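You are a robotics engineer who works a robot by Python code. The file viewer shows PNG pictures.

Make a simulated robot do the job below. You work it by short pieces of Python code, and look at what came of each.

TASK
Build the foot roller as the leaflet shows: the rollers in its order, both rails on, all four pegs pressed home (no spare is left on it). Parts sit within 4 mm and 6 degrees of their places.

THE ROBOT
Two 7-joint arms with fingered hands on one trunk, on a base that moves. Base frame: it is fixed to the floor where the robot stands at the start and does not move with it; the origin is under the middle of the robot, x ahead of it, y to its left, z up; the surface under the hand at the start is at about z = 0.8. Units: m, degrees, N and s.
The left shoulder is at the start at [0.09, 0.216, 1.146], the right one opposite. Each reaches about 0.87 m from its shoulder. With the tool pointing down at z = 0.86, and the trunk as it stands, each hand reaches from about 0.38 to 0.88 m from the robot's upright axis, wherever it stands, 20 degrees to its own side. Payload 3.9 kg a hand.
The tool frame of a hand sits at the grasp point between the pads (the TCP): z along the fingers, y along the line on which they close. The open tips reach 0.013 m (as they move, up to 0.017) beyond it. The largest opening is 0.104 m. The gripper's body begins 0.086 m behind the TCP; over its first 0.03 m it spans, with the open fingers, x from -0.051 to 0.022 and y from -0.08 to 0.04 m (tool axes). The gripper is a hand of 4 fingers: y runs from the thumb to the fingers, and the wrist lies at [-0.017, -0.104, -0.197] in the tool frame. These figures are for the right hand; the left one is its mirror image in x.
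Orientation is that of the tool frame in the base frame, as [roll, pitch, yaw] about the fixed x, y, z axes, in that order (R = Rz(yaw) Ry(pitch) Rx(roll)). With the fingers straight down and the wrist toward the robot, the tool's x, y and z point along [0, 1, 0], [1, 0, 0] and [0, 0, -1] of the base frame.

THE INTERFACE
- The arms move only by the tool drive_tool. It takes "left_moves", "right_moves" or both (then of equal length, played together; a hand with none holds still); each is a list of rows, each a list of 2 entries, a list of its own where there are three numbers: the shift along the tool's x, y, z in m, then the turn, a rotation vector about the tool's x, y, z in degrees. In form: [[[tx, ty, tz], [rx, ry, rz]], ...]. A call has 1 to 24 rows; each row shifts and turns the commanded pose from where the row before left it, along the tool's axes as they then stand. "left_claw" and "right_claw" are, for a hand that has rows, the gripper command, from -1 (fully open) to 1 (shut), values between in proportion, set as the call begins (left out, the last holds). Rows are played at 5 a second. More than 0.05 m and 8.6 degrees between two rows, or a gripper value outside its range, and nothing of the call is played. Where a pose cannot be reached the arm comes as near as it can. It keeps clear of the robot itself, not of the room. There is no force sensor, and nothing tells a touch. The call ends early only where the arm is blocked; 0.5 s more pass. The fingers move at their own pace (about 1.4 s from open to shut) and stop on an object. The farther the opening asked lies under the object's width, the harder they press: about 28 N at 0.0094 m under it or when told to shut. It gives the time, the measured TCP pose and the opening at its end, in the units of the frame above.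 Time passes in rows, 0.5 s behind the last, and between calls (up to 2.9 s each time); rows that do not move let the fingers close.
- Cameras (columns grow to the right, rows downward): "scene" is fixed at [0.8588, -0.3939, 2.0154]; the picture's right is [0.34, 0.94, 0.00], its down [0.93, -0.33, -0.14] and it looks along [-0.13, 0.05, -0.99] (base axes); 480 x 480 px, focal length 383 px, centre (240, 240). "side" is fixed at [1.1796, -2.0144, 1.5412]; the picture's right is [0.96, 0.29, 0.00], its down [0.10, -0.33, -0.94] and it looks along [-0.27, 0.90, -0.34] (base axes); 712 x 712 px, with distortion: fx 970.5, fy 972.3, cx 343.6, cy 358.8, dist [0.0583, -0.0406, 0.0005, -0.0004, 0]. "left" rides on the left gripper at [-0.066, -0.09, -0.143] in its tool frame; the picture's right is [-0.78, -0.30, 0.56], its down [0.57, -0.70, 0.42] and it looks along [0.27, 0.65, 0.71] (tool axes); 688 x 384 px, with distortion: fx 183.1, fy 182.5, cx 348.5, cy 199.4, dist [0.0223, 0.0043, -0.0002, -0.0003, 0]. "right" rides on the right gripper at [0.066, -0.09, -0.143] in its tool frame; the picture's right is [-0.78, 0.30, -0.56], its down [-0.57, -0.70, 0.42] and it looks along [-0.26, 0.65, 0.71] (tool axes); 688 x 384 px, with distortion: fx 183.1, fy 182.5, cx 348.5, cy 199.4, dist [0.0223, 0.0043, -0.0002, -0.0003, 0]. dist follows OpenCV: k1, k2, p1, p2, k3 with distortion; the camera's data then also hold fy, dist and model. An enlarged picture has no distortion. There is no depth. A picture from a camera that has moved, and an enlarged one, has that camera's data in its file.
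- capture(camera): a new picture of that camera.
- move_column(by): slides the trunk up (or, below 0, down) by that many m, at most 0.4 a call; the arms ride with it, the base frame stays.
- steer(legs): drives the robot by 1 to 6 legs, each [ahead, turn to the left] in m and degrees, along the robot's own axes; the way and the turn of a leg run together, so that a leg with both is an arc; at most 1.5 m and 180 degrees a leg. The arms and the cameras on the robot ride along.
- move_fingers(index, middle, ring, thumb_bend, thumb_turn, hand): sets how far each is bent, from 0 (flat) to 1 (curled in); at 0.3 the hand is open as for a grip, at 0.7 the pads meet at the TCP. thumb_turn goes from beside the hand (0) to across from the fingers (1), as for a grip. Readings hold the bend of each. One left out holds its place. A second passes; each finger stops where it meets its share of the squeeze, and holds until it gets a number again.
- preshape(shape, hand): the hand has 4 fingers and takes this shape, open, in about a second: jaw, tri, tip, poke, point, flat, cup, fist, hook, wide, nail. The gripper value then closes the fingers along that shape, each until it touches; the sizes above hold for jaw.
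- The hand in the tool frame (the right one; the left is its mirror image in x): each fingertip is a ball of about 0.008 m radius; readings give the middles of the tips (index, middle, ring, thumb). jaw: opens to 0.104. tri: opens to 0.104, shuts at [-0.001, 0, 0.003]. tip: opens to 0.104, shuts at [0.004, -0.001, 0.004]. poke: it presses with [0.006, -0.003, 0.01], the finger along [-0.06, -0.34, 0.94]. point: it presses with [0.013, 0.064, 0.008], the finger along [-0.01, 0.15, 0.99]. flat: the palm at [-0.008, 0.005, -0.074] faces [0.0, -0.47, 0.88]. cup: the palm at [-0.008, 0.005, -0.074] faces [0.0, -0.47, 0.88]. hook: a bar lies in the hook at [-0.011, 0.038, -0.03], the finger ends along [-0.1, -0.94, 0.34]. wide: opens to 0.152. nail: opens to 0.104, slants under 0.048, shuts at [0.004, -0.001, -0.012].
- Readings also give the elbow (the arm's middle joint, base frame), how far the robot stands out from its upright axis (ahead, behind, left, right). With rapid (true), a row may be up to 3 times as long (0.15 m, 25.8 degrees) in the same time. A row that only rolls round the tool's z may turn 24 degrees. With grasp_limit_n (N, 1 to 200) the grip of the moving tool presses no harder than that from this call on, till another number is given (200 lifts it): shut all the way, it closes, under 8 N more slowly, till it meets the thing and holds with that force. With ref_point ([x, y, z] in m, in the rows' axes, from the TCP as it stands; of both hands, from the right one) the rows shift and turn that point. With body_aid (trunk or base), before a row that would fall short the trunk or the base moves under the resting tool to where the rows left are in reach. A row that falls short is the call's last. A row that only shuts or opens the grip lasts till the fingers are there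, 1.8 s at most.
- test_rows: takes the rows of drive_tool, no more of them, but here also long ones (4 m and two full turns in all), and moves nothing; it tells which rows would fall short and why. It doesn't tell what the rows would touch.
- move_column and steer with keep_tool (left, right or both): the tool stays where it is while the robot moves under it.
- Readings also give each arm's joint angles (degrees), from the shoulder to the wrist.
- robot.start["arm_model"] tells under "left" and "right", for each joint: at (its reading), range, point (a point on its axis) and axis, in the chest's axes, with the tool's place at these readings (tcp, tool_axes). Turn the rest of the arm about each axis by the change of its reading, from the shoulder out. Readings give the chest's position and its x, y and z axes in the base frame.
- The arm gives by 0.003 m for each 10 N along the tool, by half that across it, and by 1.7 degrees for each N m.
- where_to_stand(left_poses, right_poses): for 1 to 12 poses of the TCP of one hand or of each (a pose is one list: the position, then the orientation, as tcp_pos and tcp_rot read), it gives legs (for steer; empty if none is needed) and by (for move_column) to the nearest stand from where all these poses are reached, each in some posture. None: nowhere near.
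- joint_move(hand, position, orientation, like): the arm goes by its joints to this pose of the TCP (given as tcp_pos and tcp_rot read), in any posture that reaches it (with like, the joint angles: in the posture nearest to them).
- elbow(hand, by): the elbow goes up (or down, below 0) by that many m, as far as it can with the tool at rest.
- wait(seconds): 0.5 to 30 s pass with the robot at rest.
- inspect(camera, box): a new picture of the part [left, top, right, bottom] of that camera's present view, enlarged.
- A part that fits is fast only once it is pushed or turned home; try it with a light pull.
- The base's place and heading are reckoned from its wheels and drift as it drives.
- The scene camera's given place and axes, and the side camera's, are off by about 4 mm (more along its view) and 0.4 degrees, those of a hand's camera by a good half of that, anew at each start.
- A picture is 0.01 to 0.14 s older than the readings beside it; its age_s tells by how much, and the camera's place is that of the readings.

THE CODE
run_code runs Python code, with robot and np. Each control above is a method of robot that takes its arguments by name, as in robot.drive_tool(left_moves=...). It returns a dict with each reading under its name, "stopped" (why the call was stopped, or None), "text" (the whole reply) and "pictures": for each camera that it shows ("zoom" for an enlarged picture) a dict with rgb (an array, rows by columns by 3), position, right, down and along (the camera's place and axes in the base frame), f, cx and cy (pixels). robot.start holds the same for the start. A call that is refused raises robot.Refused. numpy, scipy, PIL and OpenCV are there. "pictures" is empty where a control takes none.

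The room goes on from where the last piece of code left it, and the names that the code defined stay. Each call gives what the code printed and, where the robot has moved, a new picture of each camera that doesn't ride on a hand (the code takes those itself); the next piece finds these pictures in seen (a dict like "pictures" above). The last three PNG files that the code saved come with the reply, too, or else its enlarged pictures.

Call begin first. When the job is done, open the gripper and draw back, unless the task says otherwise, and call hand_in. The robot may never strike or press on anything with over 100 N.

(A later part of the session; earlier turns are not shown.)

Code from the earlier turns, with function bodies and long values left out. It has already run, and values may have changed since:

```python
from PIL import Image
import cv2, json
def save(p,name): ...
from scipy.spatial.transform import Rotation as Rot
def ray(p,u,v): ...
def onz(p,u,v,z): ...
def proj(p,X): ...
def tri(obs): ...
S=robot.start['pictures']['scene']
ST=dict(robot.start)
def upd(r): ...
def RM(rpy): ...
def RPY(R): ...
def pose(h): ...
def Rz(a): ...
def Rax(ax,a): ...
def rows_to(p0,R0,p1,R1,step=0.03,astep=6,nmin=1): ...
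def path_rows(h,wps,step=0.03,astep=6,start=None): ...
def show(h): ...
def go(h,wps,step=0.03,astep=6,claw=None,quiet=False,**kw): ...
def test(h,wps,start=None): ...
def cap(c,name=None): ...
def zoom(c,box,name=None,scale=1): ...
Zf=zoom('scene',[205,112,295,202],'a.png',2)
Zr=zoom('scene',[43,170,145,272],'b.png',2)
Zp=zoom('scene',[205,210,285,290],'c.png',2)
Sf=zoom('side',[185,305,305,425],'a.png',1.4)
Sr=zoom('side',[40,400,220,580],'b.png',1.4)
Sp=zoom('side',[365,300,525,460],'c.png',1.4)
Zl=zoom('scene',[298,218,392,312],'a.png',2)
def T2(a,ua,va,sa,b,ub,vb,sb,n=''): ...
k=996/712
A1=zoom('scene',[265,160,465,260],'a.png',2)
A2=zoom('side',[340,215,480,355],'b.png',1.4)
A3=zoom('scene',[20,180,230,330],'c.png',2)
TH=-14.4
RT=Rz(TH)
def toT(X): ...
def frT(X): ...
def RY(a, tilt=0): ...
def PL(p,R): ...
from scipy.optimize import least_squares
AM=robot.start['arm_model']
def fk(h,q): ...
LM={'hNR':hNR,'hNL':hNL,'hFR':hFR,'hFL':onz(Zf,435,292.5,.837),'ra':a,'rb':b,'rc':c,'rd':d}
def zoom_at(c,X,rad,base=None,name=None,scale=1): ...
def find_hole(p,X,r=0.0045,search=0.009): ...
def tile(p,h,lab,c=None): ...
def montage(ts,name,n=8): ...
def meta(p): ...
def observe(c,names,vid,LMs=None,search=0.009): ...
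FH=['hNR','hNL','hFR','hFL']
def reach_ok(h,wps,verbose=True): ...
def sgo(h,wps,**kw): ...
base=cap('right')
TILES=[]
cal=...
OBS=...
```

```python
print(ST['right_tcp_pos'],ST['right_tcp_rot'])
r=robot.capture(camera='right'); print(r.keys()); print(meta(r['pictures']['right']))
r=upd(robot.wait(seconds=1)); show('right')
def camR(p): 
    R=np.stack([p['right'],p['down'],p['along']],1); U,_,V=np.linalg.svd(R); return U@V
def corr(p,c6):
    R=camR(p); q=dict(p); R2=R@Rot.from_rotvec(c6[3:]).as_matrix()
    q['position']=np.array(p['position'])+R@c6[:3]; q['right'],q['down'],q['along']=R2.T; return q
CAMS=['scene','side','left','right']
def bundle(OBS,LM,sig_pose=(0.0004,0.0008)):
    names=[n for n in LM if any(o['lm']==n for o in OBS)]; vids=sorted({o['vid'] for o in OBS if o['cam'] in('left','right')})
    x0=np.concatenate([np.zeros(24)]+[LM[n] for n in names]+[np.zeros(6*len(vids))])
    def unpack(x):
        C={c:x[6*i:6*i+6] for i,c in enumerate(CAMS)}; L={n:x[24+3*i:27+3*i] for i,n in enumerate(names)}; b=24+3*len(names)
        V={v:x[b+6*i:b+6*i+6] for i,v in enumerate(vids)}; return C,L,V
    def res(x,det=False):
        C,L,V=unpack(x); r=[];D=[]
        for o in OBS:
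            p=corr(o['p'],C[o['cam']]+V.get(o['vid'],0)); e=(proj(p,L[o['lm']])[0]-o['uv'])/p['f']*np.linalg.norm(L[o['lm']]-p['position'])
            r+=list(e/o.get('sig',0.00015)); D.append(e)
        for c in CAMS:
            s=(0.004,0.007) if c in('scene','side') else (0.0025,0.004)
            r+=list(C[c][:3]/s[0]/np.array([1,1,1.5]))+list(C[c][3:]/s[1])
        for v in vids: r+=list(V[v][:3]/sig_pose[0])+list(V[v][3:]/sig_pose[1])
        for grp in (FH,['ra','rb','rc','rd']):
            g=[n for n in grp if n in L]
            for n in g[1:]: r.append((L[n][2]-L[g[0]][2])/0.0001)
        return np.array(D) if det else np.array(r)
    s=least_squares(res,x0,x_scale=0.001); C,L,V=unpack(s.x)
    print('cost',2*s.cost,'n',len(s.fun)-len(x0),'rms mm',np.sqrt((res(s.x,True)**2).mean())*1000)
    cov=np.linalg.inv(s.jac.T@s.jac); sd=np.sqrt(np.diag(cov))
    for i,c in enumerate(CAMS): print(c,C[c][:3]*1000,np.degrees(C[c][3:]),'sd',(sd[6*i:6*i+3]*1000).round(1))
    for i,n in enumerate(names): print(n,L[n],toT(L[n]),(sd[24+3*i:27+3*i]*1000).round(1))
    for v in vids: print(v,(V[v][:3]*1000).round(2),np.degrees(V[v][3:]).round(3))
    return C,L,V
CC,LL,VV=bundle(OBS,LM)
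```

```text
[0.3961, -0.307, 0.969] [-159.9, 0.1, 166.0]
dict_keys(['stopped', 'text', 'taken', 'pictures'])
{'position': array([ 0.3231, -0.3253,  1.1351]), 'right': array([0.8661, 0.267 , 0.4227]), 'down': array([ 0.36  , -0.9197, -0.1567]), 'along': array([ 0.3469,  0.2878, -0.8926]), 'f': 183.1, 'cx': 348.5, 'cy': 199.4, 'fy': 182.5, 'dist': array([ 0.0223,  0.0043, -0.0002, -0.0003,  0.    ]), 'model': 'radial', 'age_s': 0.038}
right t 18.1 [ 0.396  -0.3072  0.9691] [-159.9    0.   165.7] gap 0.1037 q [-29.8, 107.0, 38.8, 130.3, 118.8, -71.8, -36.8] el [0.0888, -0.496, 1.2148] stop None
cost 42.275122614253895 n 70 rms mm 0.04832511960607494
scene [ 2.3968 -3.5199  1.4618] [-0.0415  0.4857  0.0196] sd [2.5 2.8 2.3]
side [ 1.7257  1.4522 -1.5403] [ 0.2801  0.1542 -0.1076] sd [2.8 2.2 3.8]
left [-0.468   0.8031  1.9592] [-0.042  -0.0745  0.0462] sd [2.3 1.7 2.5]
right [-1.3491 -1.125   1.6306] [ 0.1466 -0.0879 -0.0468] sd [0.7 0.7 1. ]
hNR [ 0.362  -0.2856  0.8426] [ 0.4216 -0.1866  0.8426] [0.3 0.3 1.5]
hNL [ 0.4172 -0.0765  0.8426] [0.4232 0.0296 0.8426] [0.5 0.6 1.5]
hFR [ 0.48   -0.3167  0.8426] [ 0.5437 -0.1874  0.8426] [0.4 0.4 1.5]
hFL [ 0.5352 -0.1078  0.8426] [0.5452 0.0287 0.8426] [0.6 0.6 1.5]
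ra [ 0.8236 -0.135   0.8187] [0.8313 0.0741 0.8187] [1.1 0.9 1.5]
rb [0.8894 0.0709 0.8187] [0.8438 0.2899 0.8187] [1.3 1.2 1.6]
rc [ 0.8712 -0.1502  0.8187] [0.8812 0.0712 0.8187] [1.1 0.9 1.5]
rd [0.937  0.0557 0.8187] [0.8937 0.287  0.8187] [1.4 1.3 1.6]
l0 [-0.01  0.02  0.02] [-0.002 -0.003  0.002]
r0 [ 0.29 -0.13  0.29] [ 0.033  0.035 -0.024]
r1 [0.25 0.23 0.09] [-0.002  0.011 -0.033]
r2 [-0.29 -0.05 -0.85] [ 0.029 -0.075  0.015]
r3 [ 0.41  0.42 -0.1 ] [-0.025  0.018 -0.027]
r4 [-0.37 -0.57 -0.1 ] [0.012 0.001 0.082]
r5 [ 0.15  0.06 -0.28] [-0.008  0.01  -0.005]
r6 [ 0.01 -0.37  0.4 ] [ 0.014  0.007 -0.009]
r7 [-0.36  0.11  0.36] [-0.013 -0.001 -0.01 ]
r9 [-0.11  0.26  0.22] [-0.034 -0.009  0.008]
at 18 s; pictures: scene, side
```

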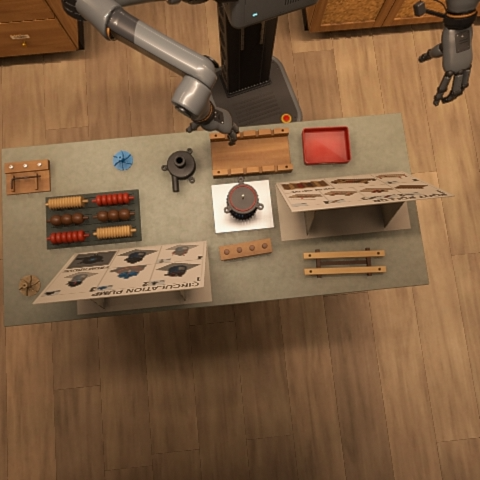

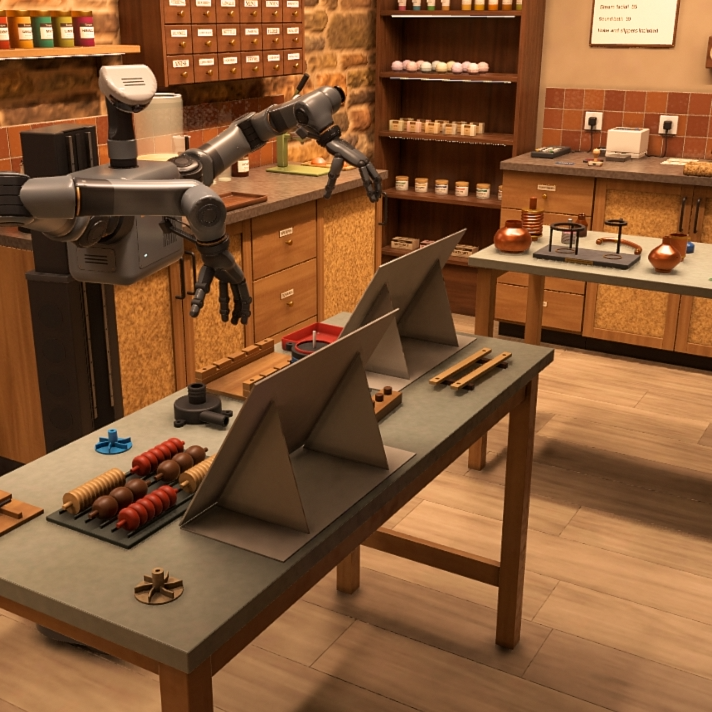

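```python
LM.update(LL)
sgo('right',[([0.42,-0.55,1.10],RY(30))])
TILES=[]
cal=[([.45,.25,1.10],RY(0)),([.47,.10,1.02],RY(-15)),([.48,.06,.97],RY(-40)),([.50,-.02,1.02],RY(-45)),([.50,.0,1.0],RY(0)),([.46,.08,1.0],Rax(frT([1,0,0]),20)@RY(-30)),([.50,.05,1.0],Rax(frT([0,1,0]),20)@RY(-20))]
for i,(p,R) in enumerate(cal):
    if not reach_ok('left',[(frT(p),R)]): continue
    sgo('left',[(frT(p),R)]); upd(robot.wait(seconds=0.5))
    OBS+=observe('left',FH,f'l{i+1}',search=0.012)
montage(TILES,'a.png'); cap('left','b.png')
```

```text
right t 20.9 [ 0.4193 -0.5527  1.0989] [180.   -0.1 106. ] gap 0.1037 q [-31.0, 84.1, 60.1, 102.2, 103.1, -84.5, -13.0] el [0.0287, -0.5107, 1.1274] stop None
  err [-0.0007 -0.0027 -0.0011] [0.0962 0.0272 0.4   ]
left t 22.4 [0.4969 0.1313 1.0989] [179.8  -0.1  75.8] gap 0.1037 q [84.4, 83.7, -54.7, 114.7, -91.2, 75.8, -139.8] el [0.2274, 0.4591, 1.2216] stop None
  err [-0.0011  0.0011 -0.0011] [ 0.0475 -0.2185  0.1998]
left l1 [('hNL', np.float64(9.0), 0.004), ('hFR', np.float64(8.9), 0.007), ('hFL', np.float64(9.0), 0.004)]
left t 24.7 [ 0.479  -0.0205  1.0209] [-179.8   -0.2   60.4] gap 0.1037 q [85.9, 57.7, -62.0, 112.2, -104.1, 72.0, -133.3] el [0.3258, 0.3781, 1.1905] stop None
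  err [-0.0011 -0.0005  0.0009] [ 0.2726  0.0756 -0.1997]
left l2 [('hNR', np.float64(8.9), 0.007), ('hNL', np.float64(9.1), 0.005), ('hFR', np.float64(8.9), 0.007), ('hFL', np.float64(8.9), 0.004)]
left t 26.7 [ 0.4802 -0.0625  0.9696] [179.8   0.   35.2] gap 0.1037 q [78.5, 51.1, -64.1, 105.0, -98.6, 59.3, -162.8] el [0.3427, 0.3601, 1.1477] stop None
  err [ 0.0004 -0.0012 -0.0004] [-0.163  -0.1159 -0.4   ]
left l3 [('hNR', np.float64(9.0), 0.008), ('hNL', np.float64(9.1), 0.006), ('hFR', np.float64(8.9), 0.008), ('hFL', np.float64(9.0), 0.004)]
left t 28.4 [ 0.4794 -0.1442  1.0201] [-179.7    0.6   30.9] gap 0.1037 q [87.5, 36.9, -63.0, 91.7, -94.8, 64.0, -164.8] el [0.3731, 0.287, 1.1652] stop None
  err [ 0.0001 -0.0005  0.0001] [-0.049   0.669   0.2984]
left l4 [('hNR', np.float64(9.0), 0.005), ('hNL', np.float64(9.1), 0.005), ('hFR', np.float64(8.9), 0.005)]
left t 30.8 [ 0.4845 -0.1236  1.    ] [-179.7    0.3   75.5] gap 0.1037 q [98.1, 35.3, -71.2, 97.7, -111.2, 79.5, -108.7] el [0.3677, 0.263, 1.211] stop None
  err [0.0002 0.0007 0.    ] [-0.2156  0.3654 -0.1008]
left l5 [('hNR', np.float64(9.0), 0.006), ('hNL', np.float64(8.9), 0.006), ('hFR', np.float64(9.0), 0.006), ('hFL', np.float64(8.9), 0.005)]
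left t 32.9 [ 0.4645 -0.0367  1.0013] [-169.9  -17.4   44.2] gap 0.1037 q [97.6, 47.6, -72.3, 107.2, -103.0, 78.5, -146.9] el [0.3505, 0.3223, 1.2164] stop None
  err [-0.0009  0.0002  0.0013] [-0.028  -0.2648  0.103 ]
left l6 [('hNR', np.float64(9.0), 0.006), ('hNL', np.float64(9.1), 0.007), ('hFR', np.float64(8.9), 0.007), ('hFL', np.float64(9.0), 0.005)]
left t 34.8 [ 0.4961 -0.0761  1.0001] [-160.8    6.9   56.8] gap 0.1037 q [90.5, 39.9, -68.5, 84.5, -86.9, 77.6, -148.5] el [0.369, 0.2947, 1.1782] stop None
  err [-0.0006 -0.0002  0.0001] [0.0208 0.3642 0.044 ]
left l7 [('hNR', np.float64(8.9), 0.006), ('hNL', np.float64(9.1), 0.006), ('hFR', np.float64(8.9), 0.006), ('hFL', np.float64(9.0), 0.007)]
at 35 s; pictures: scene, side, a.png, b.png
```

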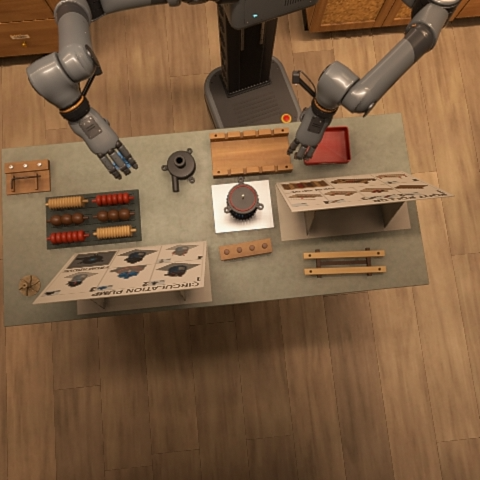

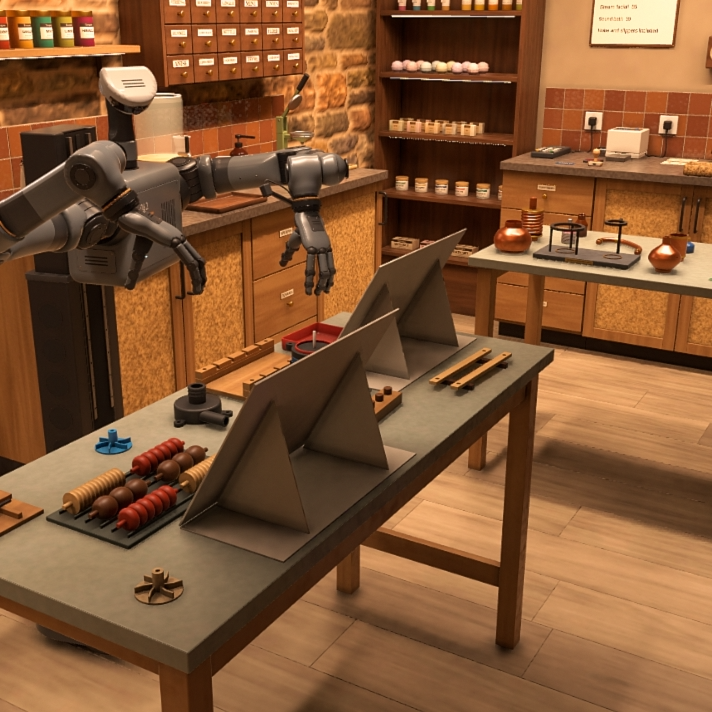

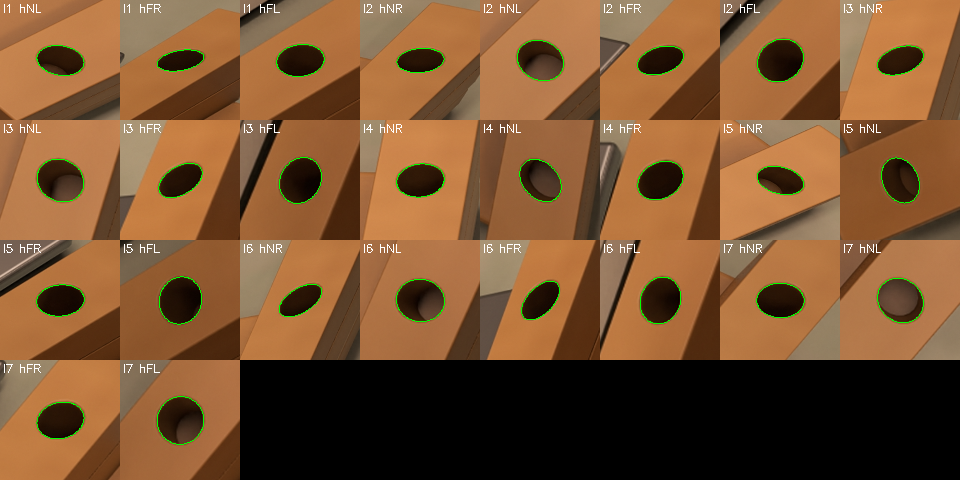

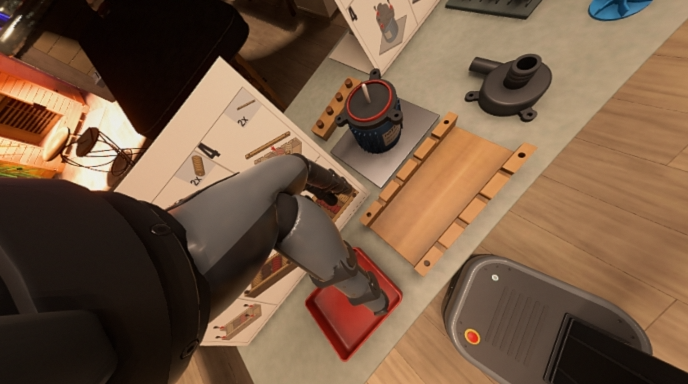

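```python
CC,LL,VV=bundle(OBS,LM); LM.update(LL)
def tips(h):
    p,R=pose(h); return p+np.array(ST[h+'_fingertips'])@R.T
def ann(p,X,name,scale=1,r=None,cols=None):
    im=cv2.resize(np.asarray(p['rgb']).astype(np.uint8),None,fx=scale,fy=scale,interpolation=cv2.INTER_CUBIC)
    X=np.atleast_2d(X)
    for x,uv in zip(X,proj(p,X)):
        c=(int(round((uv[0]*scale-.5)*16)),int(round((uv[1]*scale-.5)*16)))
        if max(abs(c[0]),abs(c[1]))>1e6: continue
        cv2.circle(im,c,24,(0,255,0),-1,cv2.LINE_AA,4)
        if r: cv2.circle(im,c,int(16*r*scale*p['f']/((x-p['position'])@p['along'])),(0,255,255),1,cv2.LINE_AA,4)
    Image.fromarray(im).save(name)
p=corr(zoom_at('side',pose('right')[0]+[0,0,.03],0.09),CC['side']); ann(p,tips('right'),'a.png',1.3,0.008)
p=corr(zoom_at('side',pose('left')[0]+[0,0,.03],0.09),CC['side']); ann(p,tips('left'),'b.png',1.3,0.008)
p=zoom('left',[295,60,415,160],'c.png',1.5)
```

```text
cost 84.68172794256691 n 122 rms mm 0.054068327285252
scene [ 2.4443 -2.9509  2.1446] [-0.0415  0.4726  0.069 ] sd [2.4 2.7 1.6]
side [ 0.7254  2.2936 -2.076 ] [ 0.2716  0.1919 -0.0929] sd [2.3 2.  2.5]
left [-2.1045  1.8967  0.1345] [-0.1376 -0.0648 -0.1406] sd [0.6 0.5 0.7]
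right [-1.8472 -0.9164  2.384 ] [ 0.094  -0.0496 -0.0248] sd [0.5 0.5 0.7]
hNR [ 0.3622 -0.2856  0.8415] [ 0.4219 -0.1865  0.8415] [0.3 0.3 0.9]
hNL [ 0.4177 -0.0766  0.8415] [0.4236 0.0297 0.8415] [0.3 0.3 0.9]
hFR [ 0.4803 -0.3169  0.8415] [ 0.544  -0.1875  0.8415] [0.3 0.3 0.9]
hFL [ 0.5357 -0.1079  0.8415] [0.5457 0.0287 0.8415] [0.4 0.4 0.9]
ra [ 0.8241 -0.1354  0.8176] [0.8319 0.0738 0.8176] [0.7 0.6 1.1]
rb [0.89   0.0705 0.8176] [0.8446 0.2896 0.8176] [0.8 0.9 1.1]
rc [ 0.8717 -0.1506  0.8176] [0.8818 0.0709 0.8176] [0.7 0.7 1.1]
rd [0.9377 0.0552 0.8176] [0.8945 0.2867 0.8176] [0.8 0.9 1.1]
l0 [-0.26  0.15  0.42] [-0.016 -0.06   0.011]
l1 [0.03 0.09 0.04] [-0.002 -0.002  0.033]
l2 [ 0.11  0.27 -0.62] [0.004 0.043 0.011]
l3 [-0.68 -0.32 -0.02] [ 0.04  -0.021  0.031]
l4 [0.13 0.02 0.28] [-0.012 -0.002 -0.011]
l5 [0.33 0.15 0.24] [-0.06  -0.011 -0.072]
l6 [-0.04 -0.67  0.27] [0.07  0.017 0.021]
l7 [ 0.32  0.34 -0.61] [-0.03   0.033 -0.03 ]
r0 [ 0.24 -0.2   0.23] [ 0.038  0.033 -0.022]
r1 [0.18 0.17 0.05] [ 0.001  0.005 -0.028]
r2 [-0.34 -0.09 -0.92] [ 0.036 -0.075  0.019]
r3 [ 0.44  0.54 -0.04] [-0.034  0.017 -0.031]
r4 [-0.39 -0.48 -0.18] [ 0.006 -0.004  0.079]
r5 [ 0.21  0.19 -0.27] [-0.018  0.014 -0.009]
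r6 [ 0.03 -0.35  0.41] [ 0.013  0.009 -0.011]
r7 [-0.37  0.05  0.4 ] [-0.006  0.003 -0.011]
r9 [-0.05  0.15  0.34] [-0.032 -0.005  0.013]
at 35 s; pictures: a.png, b.png, c.png
```

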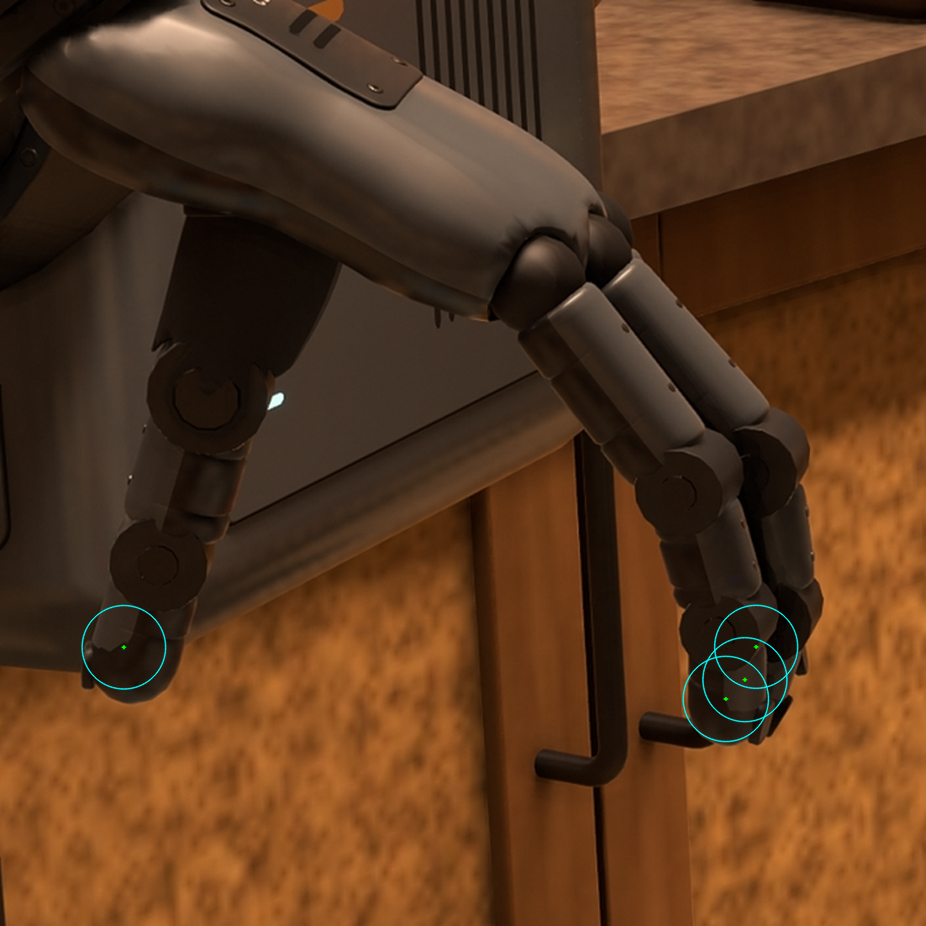

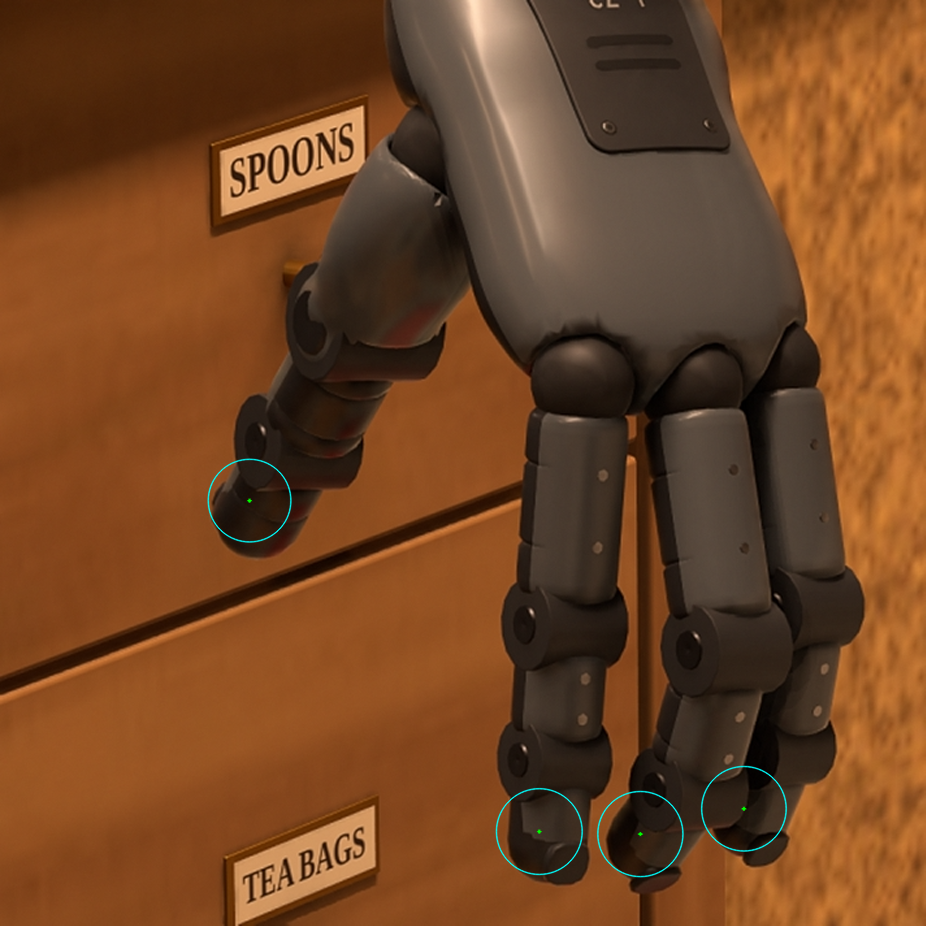

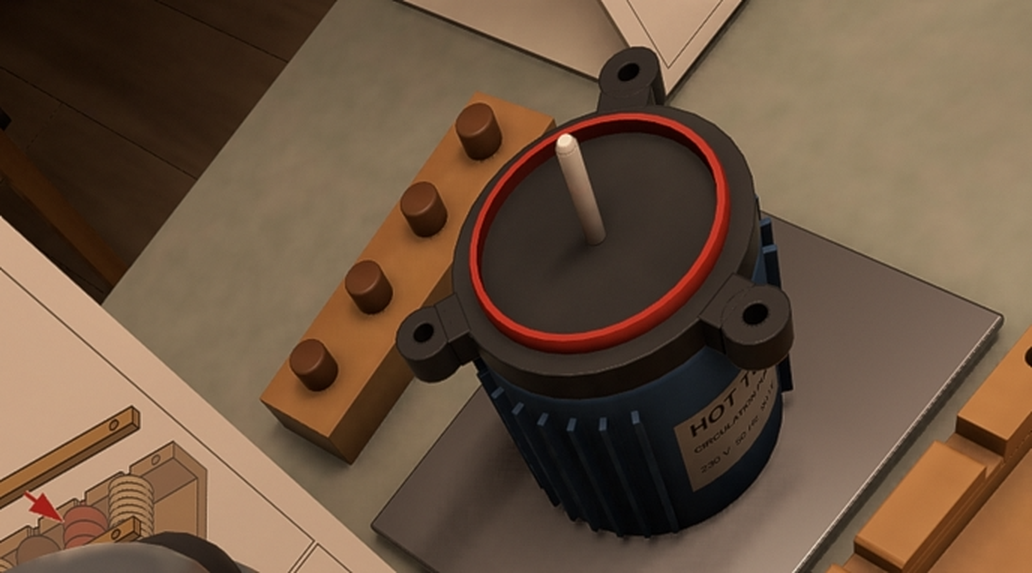

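```python
def cs(p,c='scene'): return corr(p,CC[c])
Zf_,Zr_,Zp_,Zl_,A1_,A3_=[cs(p) for p in (Zf,Zr,Zp,Zl,A1,A3)]
Sf_,Sr_,Sp_,A2_=[cs(p,'side') for p in (Sf,Sr,Sp,A2)]
def frame_from(H):
    o=sum(H[n] for n in FH)/4; a=(H['hNL']-H['hNR'])+(H['hFL']-H['hFR']); b=(H['hFL']-H['hNL'])+(H['hFR']-H['hNR'])
    ya=np.degrees(np.arctan2(a[1],a[0]))-90; yb=np.degrees(np.arctan2(b[1],b[0])); return o,(ya*3+yb)/4
FO,FY=frame_from(LM); print('frame',FO,toT(FO),FY)
def toF(X): return Rz(FY).T@(np.array(X)-FO)
for n in FH: print(n,toF(LM[n])*1000)
def T3(a,ua,va,b,ub,vb,n=''):
    X,e=tri([(a,ua/2,va/2),(b,ub/k,vb/k)]); print(n,'T',toT(X),'F',(toF(X)*1000).round(1),np.round(e[0],4)); return X
T3(Zf_,49,230,Sf_,84,548,'corner');T3(Zf_,53,287,Sf_,139,561,'corner');T3(Zf_,896,220,Sf_,738,283,'corner');T3(Zf_,885,260,Sf_,741,388,'floor corner')
T3(Zf_,211,276,Sf_,261,504,'notch edge top'); T3(Zf_,214,287,Sf_,263,543,'notch bottom')
for u,v in [(226,258),(390,245),(554,232),(719,219),(260,643),(426,630),(592,617),(759,604)]: print((toF(onz(Zf_,u/2,v/2,FO[2]-.0095))*1000).round(1))
E={}
for n,q in dict(tan1=(26,325,132,593),brown1=(31,483,275,642),red1=(35,649,430,696),red2=(463,293,505,394),brown2=(470,443,637,434),tan2=(476,602,780,478)).items(): E[n]=T3(Zr_,*q[:2],Sr_,*q[2:],n)
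T3(Zr_,38,744,Sr_,492,808,'mat');T3(Zp_,717,427,Sp_,142,546,'peg4');T3(Zp_,565,452,Sp_,89,586,'peg3');T3(Zp_,810,502,Sp_,230,575,'block')
T3(Zl_,94,179,Sp_,277,495,'leaf foot');T3(Zl_,240,608,Sp_,680,523,'rest')
T3(A1_,128,488,A2_,284,368,'leaf1 top R');T3(A1_,908,412,A2_,898,99,'leaf1 top L');T3(A3_,840,626,A2_,418,664,'leaf2 top L')
T3(Zf_,383,719,Sf_,872,318,'lug')
for n,(u,v) in dict(red2=(655,275),brown2=(668,425),tan2=(675,585),tan1=(225,308)).items():
    p=cs(zoom_at('scene',onz(Zr_,u/2,v/2,.827),0.06,cs(S)))
p=zoom('scene',[88,178,140,230],'a.png',2); Zr2=cs(p)
p=zoom('scene',[42,180,94,232],'b.png',2); Zr3=cs(p)
```

```text
frame [ 0.449  -0.1968  0.8415] [ 0.4838 -0.0789  0.8415] -14.867331523380132
hNR [ -61.0625 -108.1087   -0.0109]
hNL [-61.0533 108.1234  -0.0013]
hFR [  61.0711 -108.1119   -0.0033]
hFL [ 61.0446 108.0972   0.0155]
corner T [ 0.4128 -0.2059  0.8413] F [ -69.9 -127.5   -0.2] 0.0
corner T [ 0.4307 -0.2062  0.8414] F [ -52.  -127.7   -0.1] 0.0001
corner T [0.4327 0.0489 0.8418] F [-52.1 127.4   0.3] 0.0
floor corner T [0.4324 0.0496 0.8112] F [-52.4 128.1 -30.4] 0.0
notch edge top T [ 0.4316 -0.1587  0.8418] F [-51.5 -80.2   0.3] 0.0002
notch bottom T [ 0.4308 -0.1579  0.831 ] F [-52.3 -79.4 -10.5] 0.0
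[-60.8 -75.   -9.5]
[-60.8 -25.1  -9.5]
[-60.9  25.   -9.5]
[-60.9  75.4  -9.5]
[ 60.6 -74.6  -9.5]
[ 60.7 -24.7  -9.5]
[60.8 25.3 -9.5]
[60.9 75.7 -9.5]
tan1 T [ 0.5943 -0.7417  0.8243] F [ 115.9 -661.9  -17.2] 0.0004
brown1 T [ 0.6484 -0.7415  0.8243] F [ 170.  -661.2  -17.2] 0.0002
red1 T [ 0.7047 -0.7414  0.8243] F [ 226.3 -660.7  -17.3] 0.0003
red2 T [ 0.5966 -0.5954  0.8243] F [ 117.  -515.5  -17.2] 0.0004
brown2 T [ 0.6482 -0.5952  0.8244] F [ 168.6 -514.9  -17.1] 0.0002
tan2 T [ 0.7024 -0.5954  0.8245] F [ 222.8 -514.6  -17. ] 0.0003
mat T [ 0.7335 -0.751   0.8039] F [ 255.2 -670.   -37.6] 0.0004
peg4 T [ 0.7893 -0.0656  0.8344] F [305.4  15.8  -7.1] 0.0001
peg3 T [ 0.7922 -0.1055  0.8347] F [308.6 -24.   -6.8] 0.0
block T [ 0.8094 -0.0423  0.8207] F [325.3  39.2 -20.8] 0.0001
leaf foot T [0.7655 0.0762 0.8011] F [280.5 157.4 -40.4] 0.0001
rest T [0.9031 0.1035 0.8095] F [417.8 185.9 -32. ] 0.0002
leaf1 top R T [ 0.7356 -0.0081  1.0625] F [251.3  72.8 221. ] 0.0003
leaf1 top L T [0.733  0.4115 1.0627] F [245.2 492.4 221.2] 0.0002
leaf2 top L T [ 0.9041 -0.2452  1.063 ] F [ 421.7 -162.9  221.5] 0.0001
lug T [ 0.594  -0.1225  0.9097] F [110.6 -42.7  68.2] 0.0
at 35 s; pictures: a.png, b.png
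```

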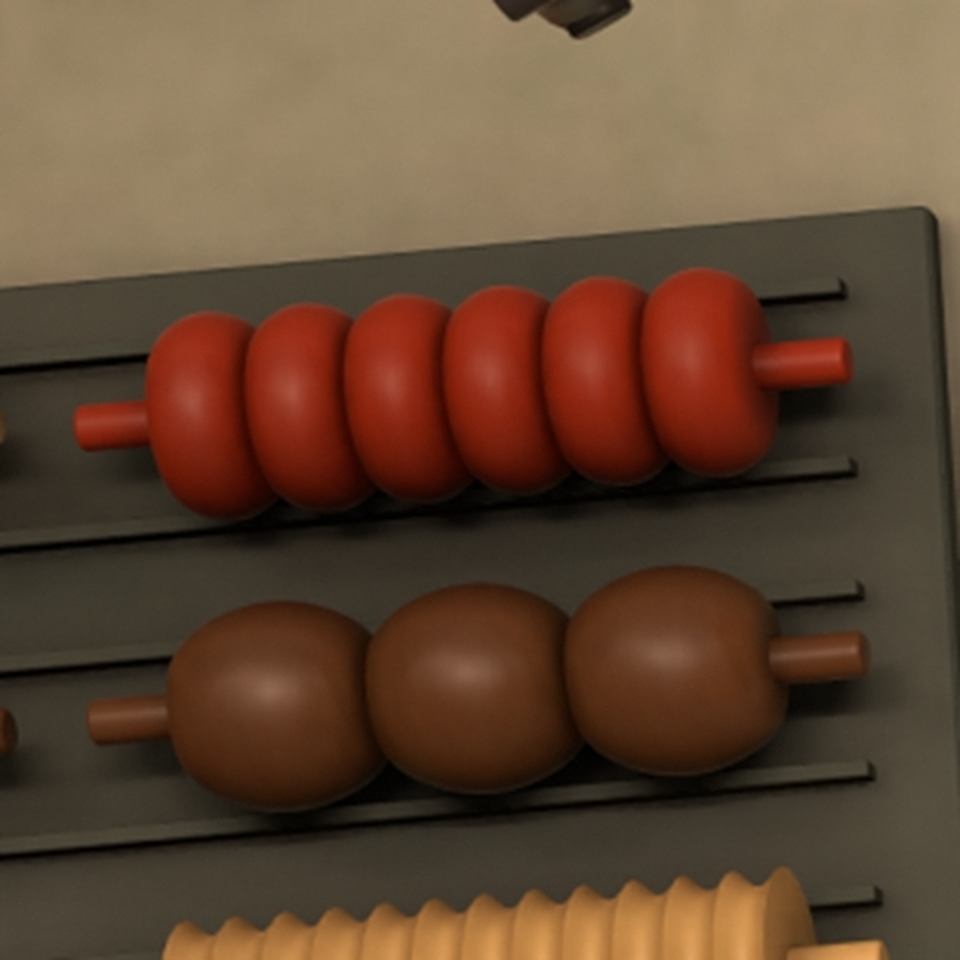

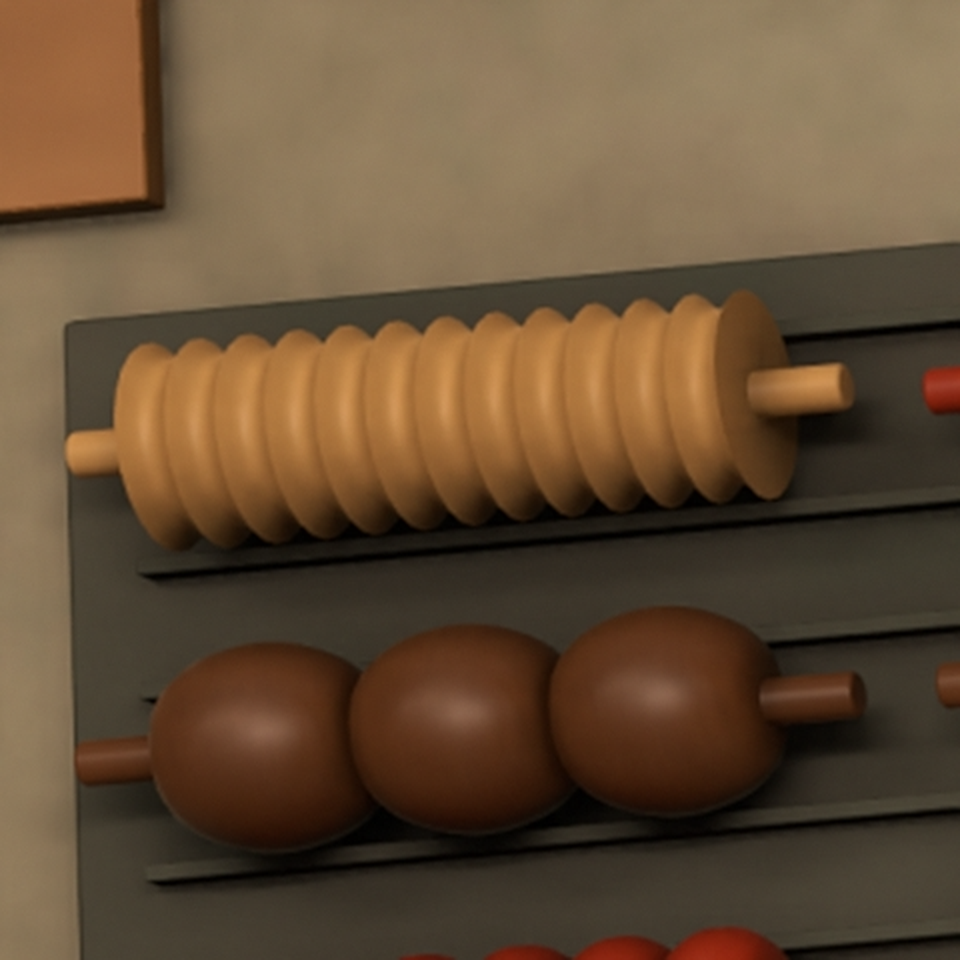

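```python
ZR=0.8244
def P2(p,u,v,z=ZR,s=2): return onz(p,u/s,v/s,z)
e1=P2(Zr2,81,428);e2=P2(Zr2,845,360);f2=P2(Zr2,760,367); print('red2',np.linalg.norm(e2-e1),np.linalg.norm(e2-f2),np.linalg.norm(P2(Zr2,490,286)-P2(Zr2,515,494)))
ROL={'red2':(e1,e2)}
ROL['brown2']=(P2(Zr2,94,722),P2(Zr2,862,653))
ROL['tan1']=(P2(Zr3,76,454),P2(Zr3,845,386)); print('tan1 axle',np.linalg.norm(P2(Zr3,756,393)-ROL['tan1'][1]),np.linalg.norm(P2(Zr3,742,290)-P2(Zr3,770,499)),np.linalg.norm(P2(Zr3,800,367)-P2(Zr3,804,413)))
ROL['tan2']=(P2(Zr_,478,602),P2(Zr_,873,567))
for n,(e1,e2) in ROL.items(): print(n,toT((e1+e2)/2),np.linalg.norm(e2-e1),np.degrees(np.arctan2(*(e2-e1)[1::-1]))-90)
def ik(h,p,R,q0,w=None,qref=None):
    lo,hi=np.array(AM[h]['range']).T
    def f(q):
        a,B,P=fk(h,q); r=list((a-p)*1000)+list(np.degrees(Rot.from_matrix(B@R.T).as_rotvec())*3)
        m=(q-(lo+hi)/2)/((hi-lo)/2); return np.array(r+list(0.5*m**5)+list(0.002*(q-(q0 if qref is None else qref))))
    s=least_squares(f,np.clip(q0,lo+.1,hi-.1),bounds=(lo,hi),max_nfev=60); return s.x,np.linalg.norm(s.fun[:6]),np.minimum(s.x-lo,hi-s.x).min()
def inchest(pW,RW,stand):  # stand: u,v,heading rel. table, chest z
    Rb=Rz(TH+stand[2]); o=frT([stand[0],stand[1],stand[3]]); return Rb.T@(pW-o),Rb.T@RW
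tasks=[([.596,-.676,.83],0),([.703,-.53,.83],0),([.598,-.53,.83],0),([.598,-.53,.99],0),([.484,-.004,.845],90),([.484,-.154,.845],90),([.484,-.154,.99],90)]
for stand in [(0,0,-15,1.122),(0.1,-0.035,-20,1.122),(0.1,-0.035,-20,1.2),(0.08,-0.05,-30,1.122),(0.06,-0.2,0,1.122),(0.06,-0.2,0,1.2),(0.05,-0.12,-10,1.122),(0.05,-0.12,-10,1.2)]:
    q=np.array(ST['right_joint angles']); out=[]
    for p,y in tasks:
        q,e,m=ik('right',*inchest(frT(p),RY(y),stand),q); out.append((round(e,1),round(m)))
    print(stand,[(float(a),b) for a,b in out])
```

```text
red2 0.1310701672899338 0.014606414491908961 0.03712747615822107
tan1 axle 0.015221560343485612 0.03737455534512497 0.008167740585107193
red2 [ 0.5965 -0.5294  0.8244] 0.1310701672899338 -14.382779923818262
brown2 [ 0.6482 -0.5293  0.8244] 0.13100007952154966 -14.38426480979075
tan1 [ 0.5943 -0.6751  0.8244] 0.1313030080157938 -14.414718582793967
tan2 [ 0.7023 -0.5292  0.8244] 0.1313510297834797 -14.509419004709244
(0, 0, -15, 1.122) [(112.8, 0), (157.5, 0), (75.4, 0), (20.4, 0), (152.6, 0), (85.4, 0), (43.5, 0)]
(0.1, -0.035, -20, 1.122) [(58.7, 0), (105.4, 0), (26.3, 0), (0.0, 6), (150.8, 0), (69.0, 0), (25.5, 0)]
(0.1, -0.035, -20, 1.2) [(0.0, 61), (0.0, 63), (0.0, 50), (0.0, 39), (0.0, 34), (0.0, 26), (0.0, 18)]
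(0.08, -0.05, -30, 1.122) [(121.0, 0), (186.3, 0), (101.6, 0), (40.0, 0), (216.9, 0), (134.9, 0), (90.1, 0)]
(0.06, -0.2, 0, 1.122) [(0.0, 35), (0.0, 44), (0.0, 21), (0.0, 16), (0.0, 40), (0.0, 20), (0.0, 17)]
(0.06, -0.2, 0, 1.2) [(0.0, 43), (0.0, 52), (0.0, 29), (0.0, 17), (0.0, 42), (0.0, 26), (0.0, 17)]
(0.05, -0.12, -10, 1.122) [(0.0, 56), (0.0, 61), (0.0, 35), (0.0, 31), (0.0, 39), (0.0, 25), (0.0, 23)]
(0.05, -0.12, -10, 1.2) [(0.0, 63), (0.0, 70), (0.0, 43), (0.0, 31), (0.0, 43), (0.0, 31), (0.0, 23)]
at 35 s; pictures: none, as the robot has not moved
```

```python
sgo('left',[([0.46,0.05,1.08],RY(0)),([0.45,0.30,1.10],RY(10))])
r=upd(robot.move_column(by=0.08)); print(r['stopped'])
r=upd(robot.steer(legs=[[0,-34.4],[0.106,0]])); print(r['text'])
```

```text
left t 38.8 [0.4495 0.3023 1.0989] [-179.9    0.1   85.6] gap 0.1037 q [76.6, 121.9, -58.6, 120.8, -72.3, 62.8, -160.6] el [0.0467, 0.4836, 1.2453] stop None
  err [-0.0005  0.0023 -0.0011] [-0.092   0.1074 -0.0001]
None
time: 43.8
left_tcp_pos: [0.6279, -0.0591, 1.1794]
left_tcp_rot: [179.9, 0.0, 51.5]
left_finger_gap: 0.1037
left_shape: jaw
left_bend: [0.3, 0.3, 0.3, 0.3, 0.98]
left_fingertips: [[-0.0125, 0.0585, 0.0026], [0.0107, 0.0604, 0.0036], [0.0355, 0.0593, 0.0004], [-0.0003, -0.0606, 0.0008]]
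left_joint angles: [80.6, 121.4, -62.1, 120.9, -73.4, 63.5, -160.3]
left_elbow: [0.3982, 0.32, 1.3217]
right_tcp_pos: [0.1262, -0.7496, 1.1799]
right_tcp_rot: [-180.0, 0.0, 71.4]
right_finger_gap: 0.1037
right_shape: jaw
right_bend: [0.3, 0.3, 0.3, 0.3, 0.98]
right_fingertips: [[0.0122, 0.0587, 0.0031], [-0.011, 0.0601, 0.0032], [-0.0352, 0.0604, 0.0002], [-0.0001, -0.0606, 0.0008]]
right_joint angles: [-32.5, 84.8, 61.4, 102.1, 103.6, -84.2, -12.5]
right_elbow: [-0.1774, -0.4949, 1.2076]
trunk travel left (down, up): [-0.654, 0.286]
robot x, y, heading: [0.0846, -0.0592, -34.2]
stands out: [0.527, 0.238, 0.561, 0.634]
chest position: [0.0868, -0.0564, 1.2023]
chest axes: [[0.8275, -0.5614, 0.0009], [0.5614, 0.8275, 0.0], [-0.0007, 0.0005, 1.0]]
at 44 s; pictures: scene, side
```

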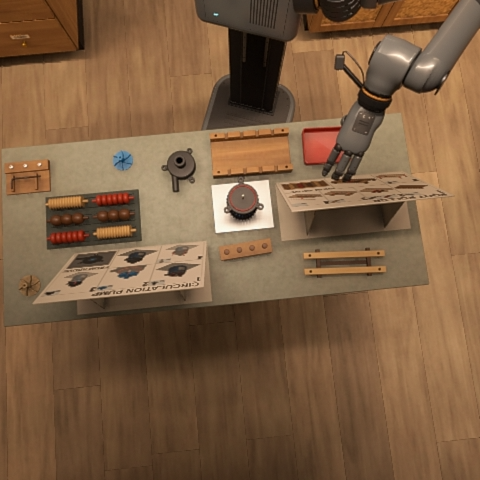

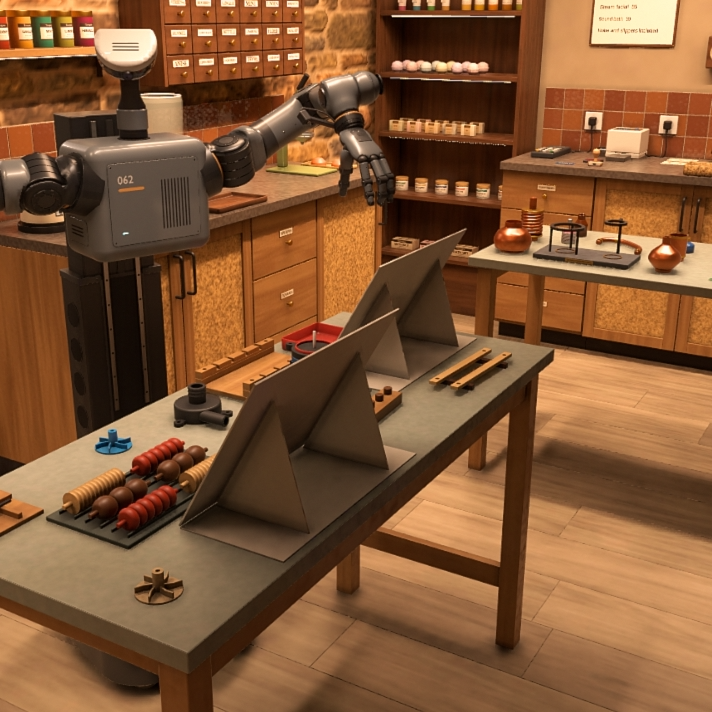

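```python
ODO=np.zeros(4)  # dx,dy,dz,dyaw(deg): W = Rz(dyaw) X + d
def rawpose(h): return np.array(ST[h+'_tcp_pos'],float),RM(ST[h+'_tcp_rot'])
def pose(h):
    p,R=rawpose(h); return Rz(ODO[3])@p+ODO[:3],Rz(ODO[3])@R
def toO(p,R=None):
    q=Rz(-ODO[3])@(np.array(p)-ODO[:3]); return q if R is None else (q,Rz(-ODO[3])@R)
def fix(p,c,odo=None):
    q=corr(p,CC[c])
    if c in('left','right'):
        o=ODO if odo is None else odo; R=Rz(o[3])
        q['position']=R@q['position']+o[:3]
        for a in('right','down','along'): q[a]=R@q[a]
    return q
def zat(c,X,rad,name=None,scale=1):
    p=zoom_at(c,X,rad,fix(cap(c),c),name,scale)
    return None if p is None else fix(p,c)
def observe(c,names,vid,LMs=None,search=0.009):
    LMs=LM if LMs is None else LMs
    base=fix(cap(c),c); out=[]
    for n in names:
        p=zoom_at(c,LMs[n],0.03,base)
        if p is None: continue
        h=find_hole(fix(p,c),LMs[n],search=search)
        if h is None or h['rms']>0.022 or not(0.0078<h['dia']<0.0105): continue
        out.append(dict(cam=c,vid=vid,lm=n,p=meta(p),uv=h['uv'],dia=h['dia'],rms=h['rms']))
        TILES.append(tile(p,h,f'{vid} {n}'))
    print(c,vid,[(o['lm'],float(round(o['dia']*1000,1))) for o in out])
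    return out
def localize(obs,usez=False):
    global ODO
    def res(x):
        o=np.array([x[0],x[1],x[2] if usez else 0,x[3]]); r=[]
        for ob in obs:
            p=fix(ob['p'],ob['cam'],o); X=LM[ob['lm']]; r+=list((proj(p,X)[0]-ob['uv'])/p['f']*np.linalg.norm(X-p['position'])*1000)
        return np.array(r+[x[2]*10])
    s=least_squares(res,ODO,x_scale=[.001,.001,.001,.1]); ODO=s.x.copy()
    if not usez: ODO[2]=0
    print('ODO',ODO,'rms mm',np.sqrt((s.fun**2).mean()).round(2),'max',np.abs(s.fun).max().round(2))
def show(h):
    p,R=pose(h); print(h,'t',ST['time'],'T',toT(p),'rpy',RPY(RT.T@R).round(1),'gap',ST[h+'_finger_gap'],'q',ST[h+'_joint angles'],'elT',toT(ST[h+'_elbow']).round(2),ST['stopped'] or '')
def settle(s=0.5): return upd(robot.wait(seconds=s))
TILES=[];O2=[]
sgo('left',[(frT([.45,.16,1.12]),RY(-10)),(frT([.45,.16,1.03]),RY(-15))]); settle()
O2+=observe('left',FH,'l',search=0.015)
sgo('right',[(frT([.50,-.45,1.10]),RY(30)),(frT([.48,-.25,1.02]),RY(80))]); settle()
O2+=observe('right',FH,'r',search=0.015);O2+=observe('left',FH,'l',search=0.015)
sgo('right',[(frT([.54,-.32,1.0]),RY(50))]); settle()
O2+=observe('right',FH,'r',search=0.015)
localize(O2); localize(O2,True)
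```

```text
left hand would fall short: row 1, 2 (row 1: joint 2, 4 at its end (1 is at the shoulder); short by 0.074 m and 6.0 degrees; the last pose is in reach with the trunk moved by -0.15 m; with body_aid the robot looks for a place from which the rows are in reach)
left fingertips at the last pose, as now bent (base frame): [[0.522, 0.003, 1.027], [0.534, 0.022, 1.026], [0.546, 0.043, 1.03], [0.424, 0.072, 1.029]]
Traceback (most recent call last):
  File "code22", line 44, in <module>
    sgo('left',[(frT([.45,.16,1.12]),RY(-10)),(frT([.45,.16,1.03]),RY(-15))]); settle()
    ~~~^^^^^^^^^^^^^^^^^^^^^^^^^^^^^^^^^^^^^^^^^^^^^^^^^^^^^^^^^^^^^^^^^^^^^^
  File "code14", line 11, in sgo
    if not reach_ok(h,wps): raise RuntimeError('not in reach')
                            ^^^^^^^^^^^^^^^^^^^^^^^^^^^^^^^^^^
RuntimeError: not in reach
at 44 s; pictures: scene, side
```

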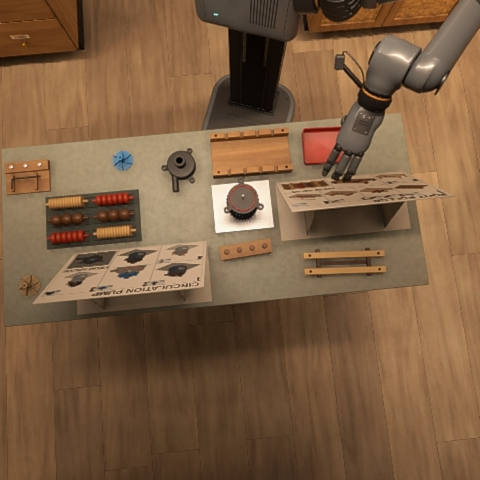

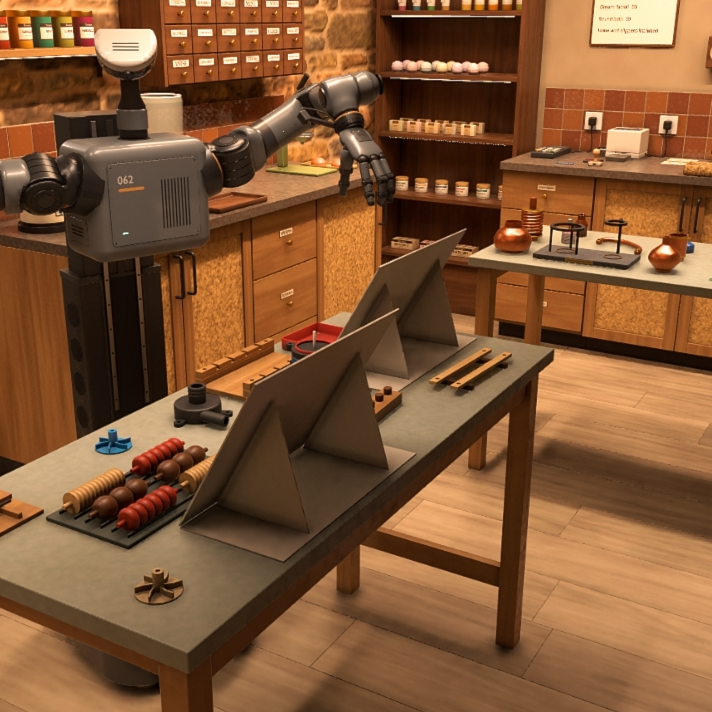

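```python
TILES=[];O2=[]
w=[(frT([.555,.08,1.05]),RY(-28))]
if reach_ok('left',w): sgo('left',w); settle()
O2+=observe('left',FH,'l',search=0.015)
sgo('right',[(frT([.50,-.50,1.10]),RY(30)),(frT([.50,-.27,1.02]),RY(80))]); settle()
O2+=observe('right',FH,'r',search=0.015);O2+=observe('left',FH,'l',search=0.015)
sgo('right',[(frT([.56,-.34,1.0]),RY(50))]); settle()
O2+=observe('right',FH,'r',search=0.015)
localize(O2,True); localize(O2)
```

```text
left t 45.2 T [0.557  0.0796 1.0495] rpy [179.8  -0.1  62. ] gap 0.1037 q [70.6, 129.7, -70.7, 141.6, -86.6, 42.6, -151.5] elT [0.27 0.41 1.33] 
  err [ 0.0018 -0.0009 -0.0005] [-0.061  -0.2151 -0.0002]
left l [('hNR', 8.9), ('hNL', 9.2), ('hFR', 8.9), ('hFL', 9.1)]
right t 49.9 T [ 0.4997 -0.2697  1.0177] rpy [-179.7   -0.2  169.9] gap 0.1037 q [-63.5, 147.2, 69.0, 109.3, 151.2, -49.2, -64.9] elT [ 0.19 -0.48  1.35] 
  err [-0.0002  0.0004 -0.0023] [-0.1903  0.3062 -0.0995]
right r [('hNR', 8.9), ('hNL', 8.8), ('hFR', 8.9), ('hFL', 8.8)]
left l [('hNR', 8.9), ('hNL', 9.2), ('hFR', 8.9), ('hFL', 9.1)]
right t 51.8 T [ 0.56   -0.3405  1.0017] rpy [179.7  -0.1 140.1] gap 0.1037 q [-63.8, 146.8, 61.7, 104.2, 143.5, -34.9, -43.2] elT [ 0.19 -0.49  1.35] 
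  err [-0.0002 -0.0005  0.0017] [ 0.2561 -0.1855  0.0997]
right r [('hNR', 8.9), ('hNL', 8.8), ('hFR', 8.9), ('hFL', 8.8)]
ODO [-0.0008 -0.0009  0.0006 -0.3085] rms mm 0.86 max 2.45
ODO [-0.0008 -0.0008  0.     -0.3133] rms mm 0.93 max 2.68
at 52 s; pictures: scene, side, 237_zoom.png, 238_zoom.png, 239_zoom.png
```

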